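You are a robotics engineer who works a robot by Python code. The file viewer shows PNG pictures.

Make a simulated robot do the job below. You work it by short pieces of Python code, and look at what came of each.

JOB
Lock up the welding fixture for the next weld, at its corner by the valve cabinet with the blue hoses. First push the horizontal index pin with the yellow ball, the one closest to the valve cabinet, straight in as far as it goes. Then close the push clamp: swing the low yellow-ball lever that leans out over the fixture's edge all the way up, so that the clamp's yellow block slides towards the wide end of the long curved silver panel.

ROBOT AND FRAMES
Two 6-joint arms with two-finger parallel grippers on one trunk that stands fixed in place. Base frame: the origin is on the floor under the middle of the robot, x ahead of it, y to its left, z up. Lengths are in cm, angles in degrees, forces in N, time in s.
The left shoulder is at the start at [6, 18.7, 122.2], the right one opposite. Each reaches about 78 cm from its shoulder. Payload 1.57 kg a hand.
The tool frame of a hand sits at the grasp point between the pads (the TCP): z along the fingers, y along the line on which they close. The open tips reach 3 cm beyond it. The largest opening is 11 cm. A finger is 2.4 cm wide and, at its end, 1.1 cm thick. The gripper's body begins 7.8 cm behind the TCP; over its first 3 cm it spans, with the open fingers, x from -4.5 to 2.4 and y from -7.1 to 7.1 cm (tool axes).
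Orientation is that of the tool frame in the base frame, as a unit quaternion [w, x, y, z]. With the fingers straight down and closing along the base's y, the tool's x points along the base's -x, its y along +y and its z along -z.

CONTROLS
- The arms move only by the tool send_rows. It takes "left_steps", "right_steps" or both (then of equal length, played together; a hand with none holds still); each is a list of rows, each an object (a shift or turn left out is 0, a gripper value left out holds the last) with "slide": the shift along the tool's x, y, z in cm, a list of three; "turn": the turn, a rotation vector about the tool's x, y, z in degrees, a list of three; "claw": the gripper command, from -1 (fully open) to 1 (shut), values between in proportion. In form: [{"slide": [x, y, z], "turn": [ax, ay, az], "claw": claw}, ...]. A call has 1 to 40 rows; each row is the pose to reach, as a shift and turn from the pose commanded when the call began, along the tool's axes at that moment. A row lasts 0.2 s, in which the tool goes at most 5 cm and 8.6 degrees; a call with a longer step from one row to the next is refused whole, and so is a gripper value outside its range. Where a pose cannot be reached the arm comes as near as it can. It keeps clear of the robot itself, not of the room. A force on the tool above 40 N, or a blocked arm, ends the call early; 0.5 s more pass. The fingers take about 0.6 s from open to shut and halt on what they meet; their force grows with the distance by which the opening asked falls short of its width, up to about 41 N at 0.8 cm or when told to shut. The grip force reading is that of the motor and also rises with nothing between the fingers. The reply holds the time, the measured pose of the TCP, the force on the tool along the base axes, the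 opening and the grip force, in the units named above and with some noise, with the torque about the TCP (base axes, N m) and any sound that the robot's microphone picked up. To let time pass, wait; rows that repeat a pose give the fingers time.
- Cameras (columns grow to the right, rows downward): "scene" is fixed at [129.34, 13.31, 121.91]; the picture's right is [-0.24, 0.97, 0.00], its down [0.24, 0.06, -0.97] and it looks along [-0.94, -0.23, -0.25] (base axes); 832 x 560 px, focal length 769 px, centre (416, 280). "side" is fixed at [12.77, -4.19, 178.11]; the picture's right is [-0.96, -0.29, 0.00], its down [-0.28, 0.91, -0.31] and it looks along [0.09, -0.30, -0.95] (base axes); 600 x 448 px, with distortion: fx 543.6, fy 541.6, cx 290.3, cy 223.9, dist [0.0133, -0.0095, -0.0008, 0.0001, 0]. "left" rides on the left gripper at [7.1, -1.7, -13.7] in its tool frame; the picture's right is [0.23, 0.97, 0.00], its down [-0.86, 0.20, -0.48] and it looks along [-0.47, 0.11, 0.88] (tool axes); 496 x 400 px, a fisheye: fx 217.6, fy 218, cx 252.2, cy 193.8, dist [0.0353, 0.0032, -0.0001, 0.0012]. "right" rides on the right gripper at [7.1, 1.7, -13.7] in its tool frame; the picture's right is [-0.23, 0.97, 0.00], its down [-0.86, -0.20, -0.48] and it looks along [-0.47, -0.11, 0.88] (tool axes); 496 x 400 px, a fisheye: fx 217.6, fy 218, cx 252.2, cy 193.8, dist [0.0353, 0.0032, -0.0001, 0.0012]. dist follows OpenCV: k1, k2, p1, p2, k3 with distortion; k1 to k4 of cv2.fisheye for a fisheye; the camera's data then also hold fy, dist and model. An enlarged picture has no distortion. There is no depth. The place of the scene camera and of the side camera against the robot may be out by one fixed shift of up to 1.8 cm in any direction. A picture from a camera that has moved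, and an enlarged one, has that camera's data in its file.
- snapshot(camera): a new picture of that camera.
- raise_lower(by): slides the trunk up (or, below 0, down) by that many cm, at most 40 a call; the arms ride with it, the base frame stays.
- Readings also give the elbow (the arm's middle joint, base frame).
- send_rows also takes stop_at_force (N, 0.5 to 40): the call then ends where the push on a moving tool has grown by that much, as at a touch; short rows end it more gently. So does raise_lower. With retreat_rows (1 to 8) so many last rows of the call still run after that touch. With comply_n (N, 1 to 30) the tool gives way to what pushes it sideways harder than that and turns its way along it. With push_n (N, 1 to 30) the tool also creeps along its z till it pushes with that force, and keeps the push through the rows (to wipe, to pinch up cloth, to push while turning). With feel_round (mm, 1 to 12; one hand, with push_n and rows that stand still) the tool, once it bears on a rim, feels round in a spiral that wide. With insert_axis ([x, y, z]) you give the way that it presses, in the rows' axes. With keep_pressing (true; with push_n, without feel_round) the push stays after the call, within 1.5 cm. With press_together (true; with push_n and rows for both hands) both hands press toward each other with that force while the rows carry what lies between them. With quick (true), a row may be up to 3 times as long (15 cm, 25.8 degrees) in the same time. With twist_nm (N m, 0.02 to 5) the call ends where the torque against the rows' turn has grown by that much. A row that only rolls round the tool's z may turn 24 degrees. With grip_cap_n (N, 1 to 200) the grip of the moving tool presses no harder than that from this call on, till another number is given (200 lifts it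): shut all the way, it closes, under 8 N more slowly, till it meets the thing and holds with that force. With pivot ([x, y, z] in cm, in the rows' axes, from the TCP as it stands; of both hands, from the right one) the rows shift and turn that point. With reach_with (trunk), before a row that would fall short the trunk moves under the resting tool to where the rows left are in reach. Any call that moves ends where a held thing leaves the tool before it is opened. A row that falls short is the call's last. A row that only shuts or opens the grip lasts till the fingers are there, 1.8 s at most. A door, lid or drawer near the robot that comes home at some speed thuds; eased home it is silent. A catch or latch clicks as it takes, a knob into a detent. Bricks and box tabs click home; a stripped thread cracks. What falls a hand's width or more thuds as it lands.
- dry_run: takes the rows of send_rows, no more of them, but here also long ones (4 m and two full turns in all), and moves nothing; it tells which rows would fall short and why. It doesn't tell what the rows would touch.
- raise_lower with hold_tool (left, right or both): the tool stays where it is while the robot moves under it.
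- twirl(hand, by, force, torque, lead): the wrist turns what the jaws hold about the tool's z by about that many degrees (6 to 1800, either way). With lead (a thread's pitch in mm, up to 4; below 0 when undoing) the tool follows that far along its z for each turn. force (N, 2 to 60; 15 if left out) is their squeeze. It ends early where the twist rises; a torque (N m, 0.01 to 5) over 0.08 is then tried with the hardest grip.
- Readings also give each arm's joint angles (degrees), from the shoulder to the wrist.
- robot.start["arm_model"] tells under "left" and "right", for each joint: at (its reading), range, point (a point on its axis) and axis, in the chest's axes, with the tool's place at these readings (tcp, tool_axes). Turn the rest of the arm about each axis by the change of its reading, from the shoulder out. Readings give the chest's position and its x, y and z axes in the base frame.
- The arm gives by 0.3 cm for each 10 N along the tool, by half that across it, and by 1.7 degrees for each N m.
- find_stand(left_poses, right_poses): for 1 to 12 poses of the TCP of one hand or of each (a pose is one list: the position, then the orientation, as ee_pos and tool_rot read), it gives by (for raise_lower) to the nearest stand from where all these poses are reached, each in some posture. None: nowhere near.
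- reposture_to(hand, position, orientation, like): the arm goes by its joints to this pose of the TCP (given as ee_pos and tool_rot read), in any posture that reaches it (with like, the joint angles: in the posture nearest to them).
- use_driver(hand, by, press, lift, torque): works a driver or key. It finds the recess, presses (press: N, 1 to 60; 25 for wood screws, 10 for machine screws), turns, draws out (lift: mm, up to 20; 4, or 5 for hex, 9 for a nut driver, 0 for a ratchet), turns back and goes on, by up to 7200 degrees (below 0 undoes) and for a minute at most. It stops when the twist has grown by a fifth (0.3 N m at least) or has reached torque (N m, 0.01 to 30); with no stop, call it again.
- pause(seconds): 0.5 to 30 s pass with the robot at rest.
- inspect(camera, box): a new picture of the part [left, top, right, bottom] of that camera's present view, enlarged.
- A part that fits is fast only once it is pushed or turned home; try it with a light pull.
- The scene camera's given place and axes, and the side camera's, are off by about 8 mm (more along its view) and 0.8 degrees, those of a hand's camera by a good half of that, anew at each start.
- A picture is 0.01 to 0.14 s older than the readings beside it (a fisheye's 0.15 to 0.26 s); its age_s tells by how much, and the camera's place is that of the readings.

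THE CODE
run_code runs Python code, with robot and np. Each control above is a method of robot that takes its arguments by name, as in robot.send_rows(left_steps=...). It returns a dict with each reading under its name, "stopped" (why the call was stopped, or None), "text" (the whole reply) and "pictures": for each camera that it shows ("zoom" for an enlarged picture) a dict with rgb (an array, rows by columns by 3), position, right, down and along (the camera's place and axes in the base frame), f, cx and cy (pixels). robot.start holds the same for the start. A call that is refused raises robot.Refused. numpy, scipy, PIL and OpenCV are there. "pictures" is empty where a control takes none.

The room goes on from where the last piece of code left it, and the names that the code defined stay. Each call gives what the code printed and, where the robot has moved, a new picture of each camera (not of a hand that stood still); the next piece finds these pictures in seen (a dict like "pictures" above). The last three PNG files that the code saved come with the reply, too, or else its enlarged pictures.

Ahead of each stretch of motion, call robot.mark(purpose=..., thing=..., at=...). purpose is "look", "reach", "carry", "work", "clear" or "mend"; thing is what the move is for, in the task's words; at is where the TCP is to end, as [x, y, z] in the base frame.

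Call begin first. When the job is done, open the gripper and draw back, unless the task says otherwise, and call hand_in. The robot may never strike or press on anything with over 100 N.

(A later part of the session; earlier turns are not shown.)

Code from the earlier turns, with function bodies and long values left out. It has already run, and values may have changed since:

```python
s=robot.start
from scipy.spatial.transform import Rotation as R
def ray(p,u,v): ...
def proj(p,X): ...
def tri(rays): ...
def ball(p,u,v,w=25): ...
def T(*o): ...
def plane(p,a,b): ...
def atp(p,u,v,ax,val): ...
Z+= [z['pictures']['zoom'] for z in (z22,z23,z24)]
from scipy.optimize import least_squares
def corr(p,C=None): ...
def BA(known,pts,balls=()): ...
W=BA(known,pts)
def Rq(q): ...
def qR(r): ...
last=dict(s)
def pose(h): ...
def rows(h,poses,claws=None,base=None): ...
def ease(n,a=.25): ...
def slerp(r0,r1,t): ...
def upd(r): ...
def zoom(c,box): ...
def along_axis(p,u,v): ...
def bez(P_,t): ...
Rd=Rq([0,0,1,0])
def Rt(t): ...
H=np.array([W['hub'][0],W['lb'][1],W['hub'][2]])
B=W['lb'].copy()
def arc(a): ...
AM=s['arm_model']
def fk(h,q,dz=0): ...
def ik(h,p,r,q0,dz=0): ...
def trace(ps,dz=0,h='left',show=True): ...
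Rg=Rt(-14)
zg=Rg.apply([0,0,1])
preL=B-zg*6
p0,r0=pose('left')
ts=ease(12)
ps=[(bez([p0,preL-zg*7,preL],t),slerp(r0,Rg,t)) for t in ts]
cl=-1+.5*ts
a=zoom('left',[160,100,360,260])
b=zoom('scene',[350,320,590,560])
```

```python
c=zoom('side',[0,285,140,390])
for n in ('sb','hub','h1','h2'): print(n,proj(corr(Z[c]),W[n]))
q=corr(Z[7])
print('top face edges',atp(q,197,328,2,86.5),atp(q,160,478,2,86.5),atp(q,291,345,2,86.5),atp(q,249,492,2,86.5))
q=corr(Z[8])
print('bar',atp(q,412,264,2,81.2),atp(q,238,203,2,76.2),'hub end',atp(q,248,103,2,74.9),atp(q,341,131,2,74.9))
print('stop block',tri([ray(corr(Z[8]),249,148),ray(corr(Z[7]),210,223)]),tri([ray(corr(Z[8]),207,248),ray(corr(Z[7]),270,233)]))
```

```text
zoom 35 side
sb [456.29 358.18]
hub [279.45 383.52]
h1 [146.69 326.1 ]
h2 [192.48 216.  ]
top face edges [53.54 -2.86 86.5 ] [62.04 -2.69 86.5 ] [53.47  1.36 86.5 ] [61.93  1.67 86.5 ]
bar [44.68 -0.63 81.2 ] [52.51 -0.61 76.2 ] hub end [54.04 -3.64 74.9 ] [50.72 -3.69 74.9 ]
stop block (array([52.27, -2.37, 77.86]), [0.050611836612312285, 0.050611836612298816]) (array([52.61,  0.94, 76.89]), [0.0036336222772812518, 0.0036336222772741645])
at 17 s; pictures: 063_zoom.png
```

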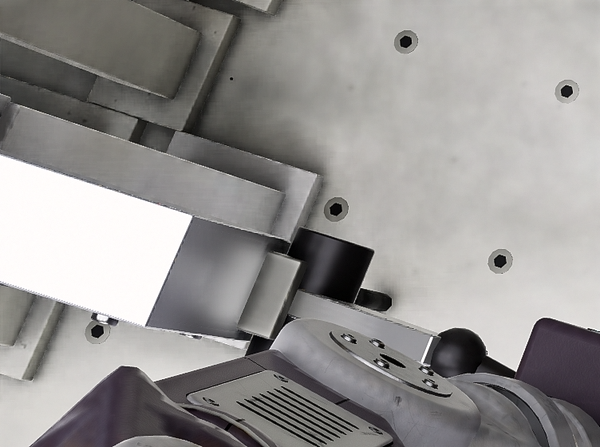

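```python
p0,r0=pose('left')
G=B+[0,.03,0]
ts=ease(5)
ps=[(p0+(G-p0)*t,Rg) for t in ts]+[(G,Rg)]
cl=[-.5,-.45,-.35,-.2,-.05,1]
robot.mark(purpose='reach',thing='low yellow-ball lever of the push clamp',at=[float(v) for v in G])
r=upd(robot.send_rows(left_steps=rows('left',ps,cl)))
a=zoom('left',[160,100,360,260]);b=zoom('scene',[350,320,590,560])
print(proj(corr(Z[a]),pose('left')[0]))
```

```text
time_s: 19.1
left_ee_pos: [30.03, 2.01, 77.77]
left_tool_rot: [-0.125, 0.002, 0.992, 0.004]
left_force: [-0.7, 1.8, -0.6]
left_moment: [-0.41, 0.02, -0.03]
left_opening: 3.95
left_gripper_force: 41.0
left_joint angles: [-29.3, 75.9, 0.0, 98.1, 19.7, 19.9, 9.6]
left_elbow: [30.87, 4.68, 125.98]
right_ee_pos: [8.27, -45.06, 108.06]
right_tool_rot: [0.042, 0.708, 0.703, 0.042]
right_force: [0.0, -0.2, 0.5]
right_moment: [0.0, -0.07, 0.02]
right_opening: 11.01
right_gripper_force: 0.1
right_joint angles: [91.7, 9.5, 0.0, 132.2, 11.1, 38.9, -10.0]
right_elbow: [5.69, -26.68, 149.97]
left joints allow a turn about the tool's z of: [180.0, -160.0]
trunk travel left (down, up): [-75.0, 24.0]
chest position: [0.01, -0.17, 122.15]
chest axes: [[1.0, 0.0001, -0.0004], [-0.0001, 1.0, 0.0008], [0.0004, -0.0008, 1.0]]
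zoom 36 left
zoom 37 scene
[235.04 282.88]
at 19 s; pictures: scene, left, side, 065_zoom.png, 066_zoom.png
```

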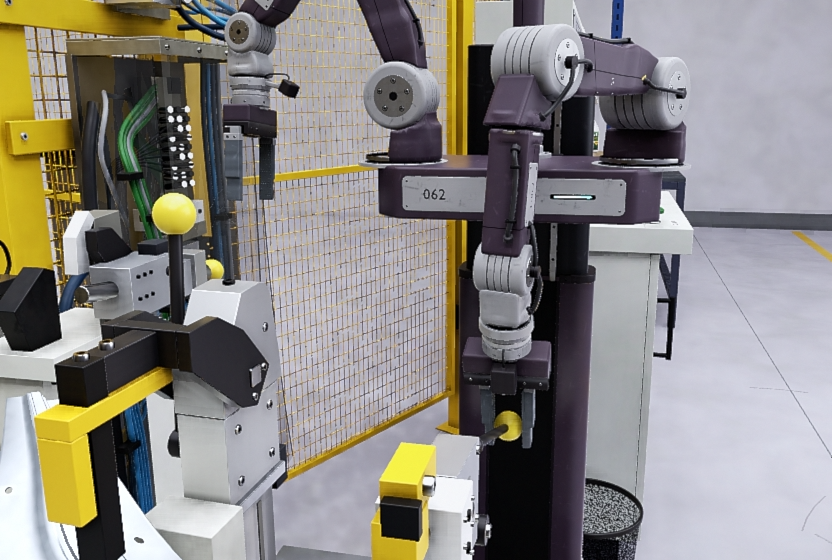

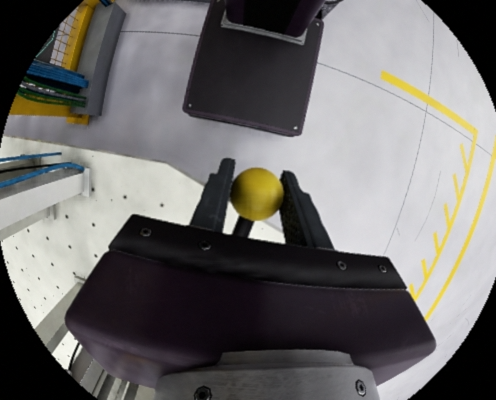

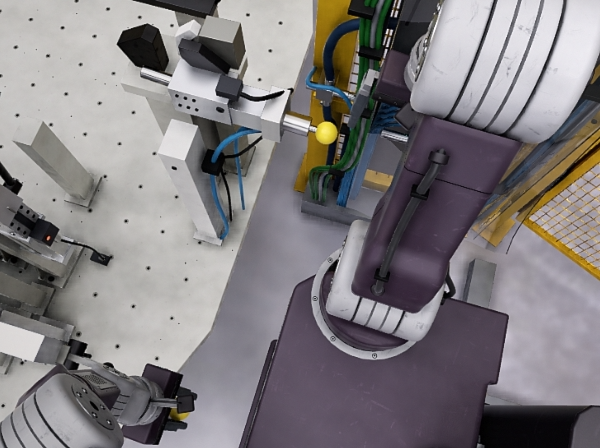

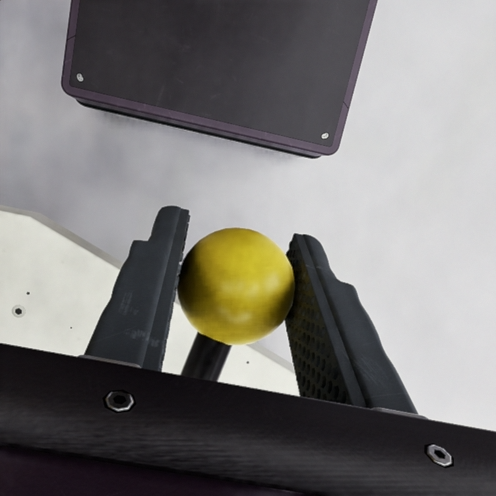

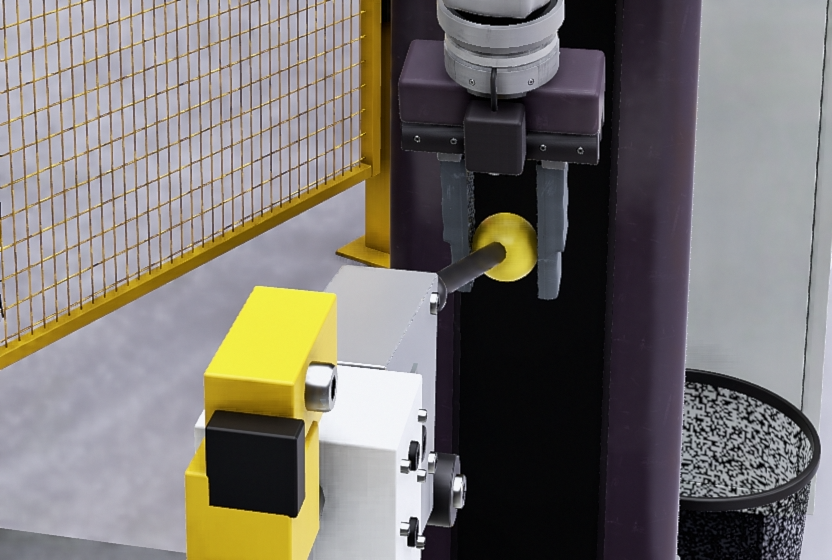

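```python
angs=[1]+list(range(3,49,3))+list(range(49,71))
ps=[(arc(a)+[0,.03,0],Rg) for a in angs]
robot.mark(purpose='work',thing='low yellow-ball lever of the push clamp',at=[float(v) for v in arc(58)])
r=upd(robot.send_rows(left_steps=rows('left',ps,base=(G,Rg)),stop_at_force=22))
def lev():
    p=pose('left')[0];v=p-H;v0=B-H
    a=np.degrees(np.arctan2(v[2],-v[0])-np.arctan2(v0[2],-v0[0]));u=np.array([v[0],0,v[2]]);rr=np.linalg.norm(u);u/=rr
    t=np.array([u[2],0,-u[0]]);F=np.array(last['left_force'])
    print('angle',a,'radius',rr,'Ft',F@t,'Fr',F@u);return a
lev()
a=zoom('left',[160,100,360,260]);b=zoom('scene',[330,260,630,560]);c=zoom('side',[0,260,200,448])
```

```text
time_s: 29.5
left_ee_pos: [41.87, 2.0, 94.97]
left_tool_rot: [-0.123, 0.002, 0.992, 0.002]
left_force: [-4.9, 1.3, -2.9]
left_moment: [-0.16, 0.08, -0.04]
left_opening: 3.95
left_gripper_force: 40.5
left_joint angles: [-21.9, 57.0, 0.0, 81.2, 6.1, 55.3, 17.5]
left_elbow: [29.93, 9.03, 135.07]
right_ee_pos: [8.25, -45.08, 108.06]
right_tool_rot: [0.042, 0.708, 0.703, 0.042]
right_force: [0.0, 0.1, -0.2]
right_moment: [-0.02, -0.02, -0.01]
right_opening: 11.01
right_gripper_force: 0.1
right_joint angles: [91.7, 9.5, 0.0, 132.2, 11.1, 38.9, -10.0]
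right_elbow: [5.69, -26.68, 149.97]
left joints allow a turn about the tool's z of: [190.0, -150.0]
trunk travel left (down, up): [-75.0, 24.0]
chest position: [-0.01, -0.19, 122.16]
chest axes: [[1.0, 0.0, 0.0001], [0.0, 1.0, 0.001], [-0.0001, -0.001, 1.0]]
heard: click
stopped in row 29 (left hand): the force on the tool changed by as much as was asked; the commanded pose now lies on the row's line, as far along as the tool got
angle 55.38120918328385 radius 22.619426845217312 Ft -5.685172548131988 Fr -0.31434550731072214
zoom 38 left
zoom 39 scene
zoom 40 side
at 30 s; pictures: scene, left, side, 069_zoom.png, 070_zoom.png, 071_zoom.png
```

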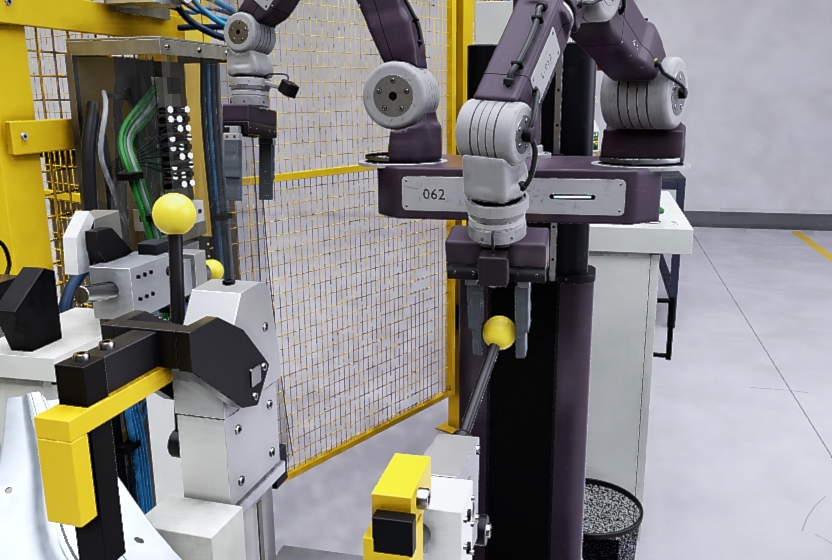

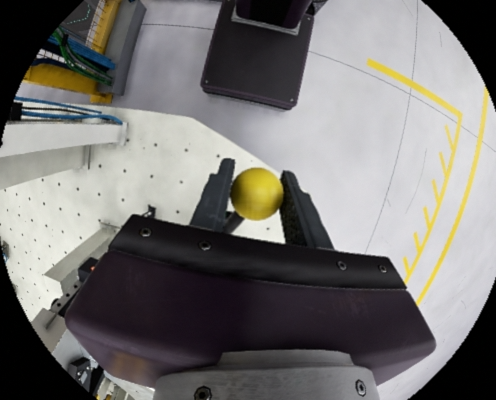

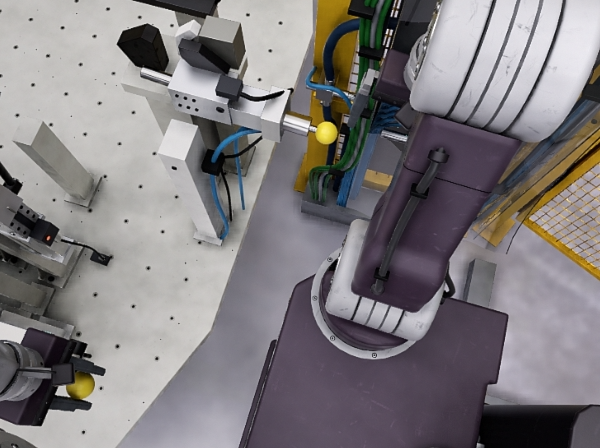

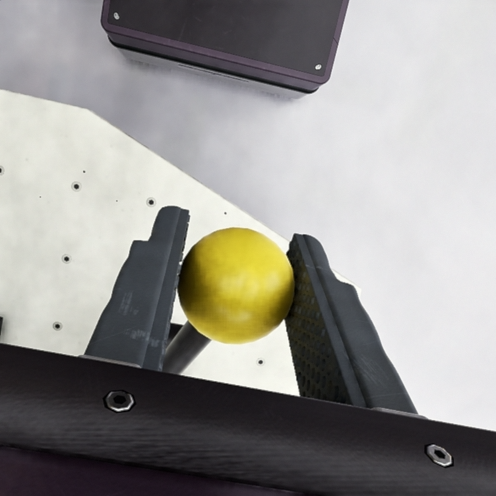

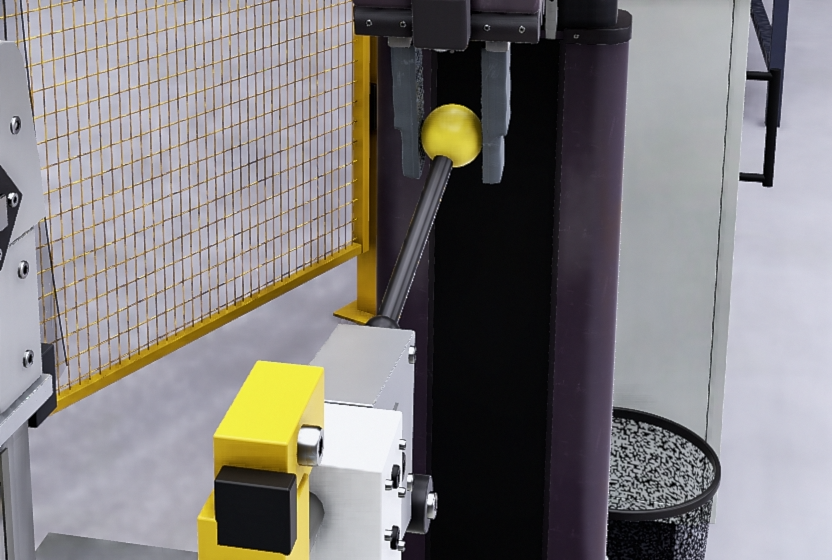

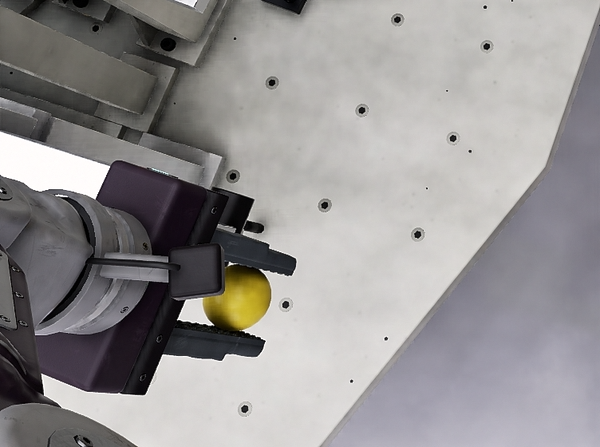

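```python
for y in (-0.7,1.0,1.5):
    print(y,atp(corr(Z[37]),292,385,1,y),atp(corr(Z[39]),290,444,1,y))
for z in (86,88,90):
    print(z,atp(corr(Z[37]),292,385,2,z),atp(corr(Z[39]),290,444,2,z))
sb=H+R.from_rotvec([0,np.radians(55.4),0]).apply(W['sb']-H);print('knuckle',sb,proj(corr(Z[39]),sb),'housing back',W['h1'])
b=zoom('scene',[420,390,520,470])
```

```text
-0.7 [72.45 -0.7  90.61] [73.95 -0.7  90.25]
1.0 [79.37  1.   94.45] [80.68  1.   94.13]
1.5 [81.4   1.5  95.58] [82.66  1.5  95.27]
86 [64.13 -2.74 86.  ] [66.58 -2.56 86.  ]
88 [67.74 -1.86 88.  ] [70.05 -1.69 88.  ]
90 [71.35 -0.97 90.  ] [73.52 -0.81 90.  ]
knuckle [52.13 -0.65 85.34] [381.1 336.3] housing back [53.47  1.42 86.49]
zoom 41 scene
at 30 s; pictures: 073_zoom.png
```

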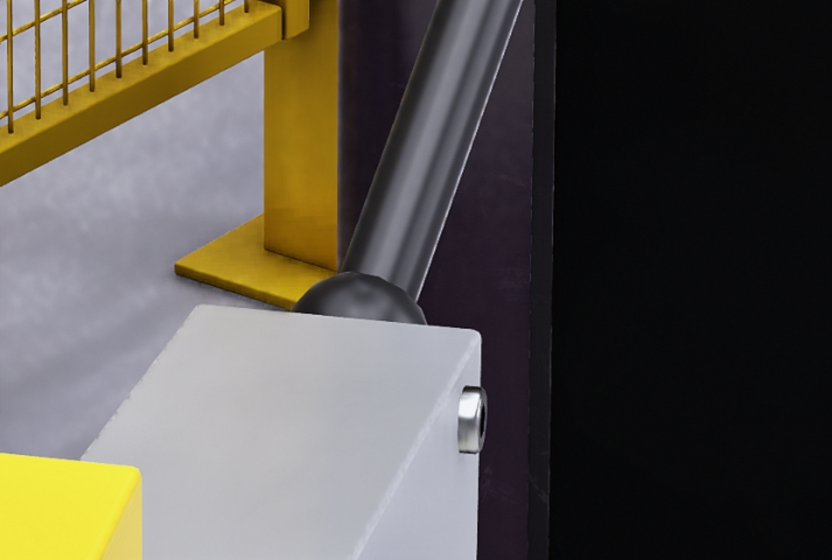

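```python
p0,r0=pose('left')
end=p0+[-3,1,14]
ts=ease(7)
ps=[(p0,r0)]+[(bez([p0,p0-zg*8,end],t),slerp(r0,Rd,t)) for t in ts]
cl=[-.3]+[-1]*7
robot.mark(purpose='clear',thing='low yellow-ball lever of the push clamp',at=[float(v) for v in end])
r=upd(robot.send_rows(left_steps=rows('left',ps,cl)))
b=zoom('scene',[330,260,630,560]);c=zoom('side',[270,90,370,170]);a=zoom('scene',[420,390,520,470])
print(ball(Z[39],452,135,50)[:3],ball(Z[b],452,135,50)[:3])
```

```text
time_s: 32.4
left_ee_pos: [39.12, 2.7, 108.84]
left_tool_rot: [0.001, -0.002, 1.0, 0.002]
left_force: [-0.5, 0.3, 0.4]
left_moment: [0.01, 0.03, -0.01]
left_opening: 10.98
left_gripper_force: 0.1
left_joint angles: [-25.8, 25.4, 0.0, 104.3, -0.3, 50.3, 26.2]
left_elbow: [19.44, 12.5, 146.76]
right_ee_pos: [8.25, -45.11, 108.07]
right_tool_rot: [0.042, 0.708, 0.703, 0.042]
right_force: [-0.2, 0.3, 0.6]
right_moment: [0.01, 0.0, -0.01]
right_opening: 11.01
right_gripper_force: 0.0
right_joint angles: [91.7, 9.5, 0.0, 132.1, 11.1, 39.0, -9.9]
right_elbow: [5.69, -26.68, 149.97]
left joints allow a turn about the tool's z of: [190.0, -140.0]
trunk travel left (down, up): [-75.0, 24.0]
chest position: [-0.01, -0.22, 122.15]
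chest axes: [[1.0, 0.0, -0.0002], [0.0, 1.0, 0.0012], [0.0002, -0.0012, 1.0]]
zoom 42 scene
zoom 43 side
zoom 44 scene
(452.6538391113281, 135.2179412841797, 32.408843994140625) (452.2444152832031, 135.15814208984375, 32.79201889038086)
at 32 s; pictures: scene, left, side, 075_zoom.png, 076_zoom.png, 077_zoom.png
```

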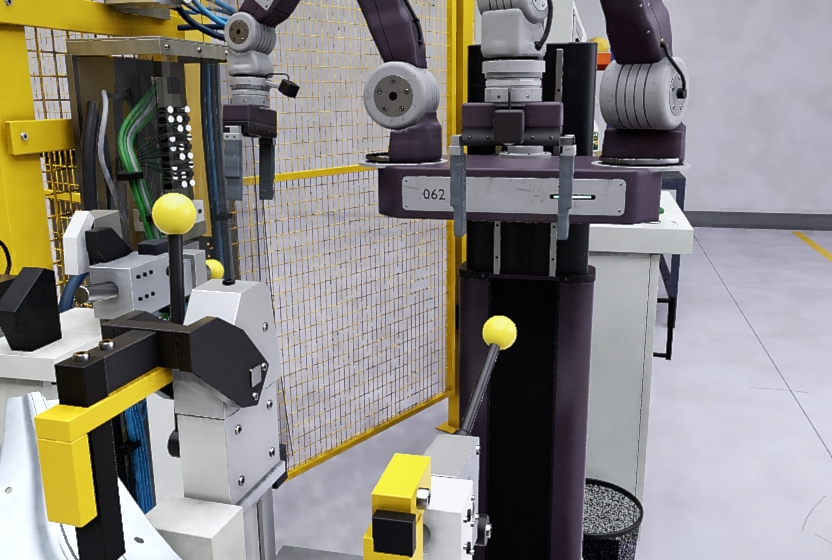

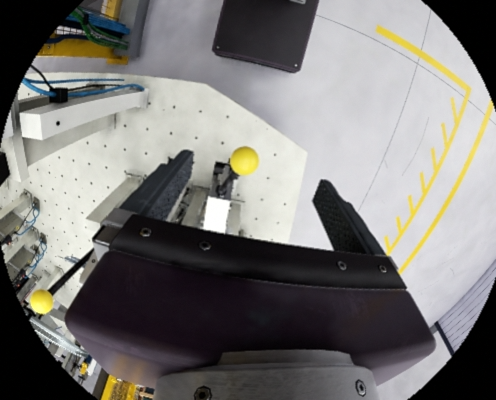

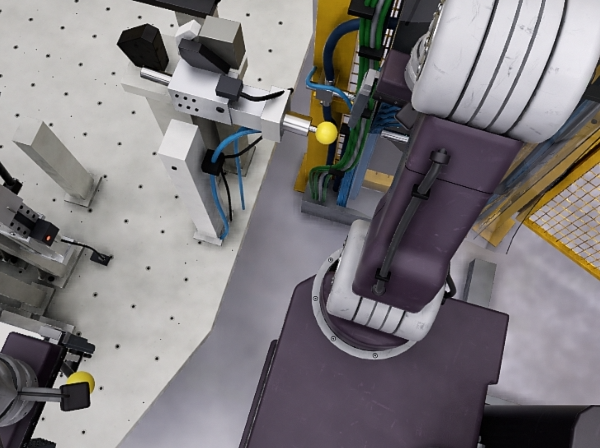

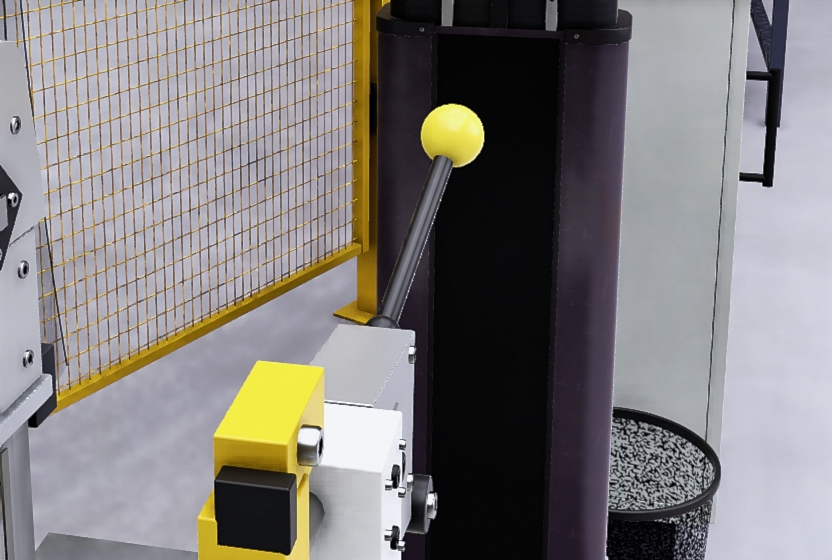

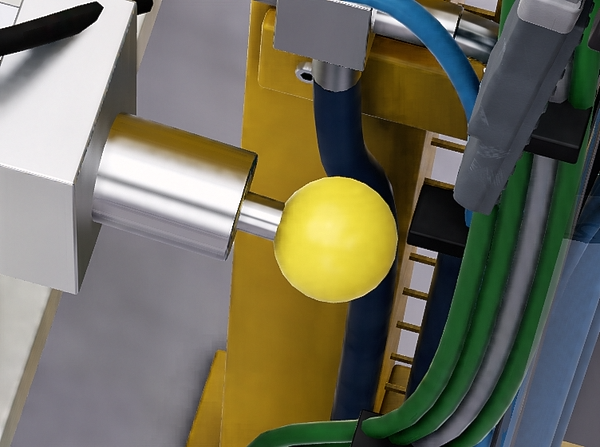

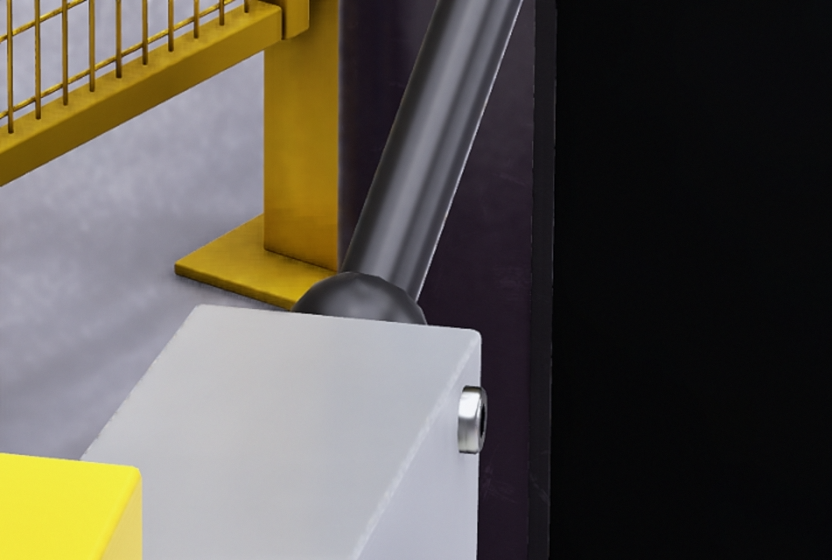

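Request:
hand_in()

```text
Handed in.
```

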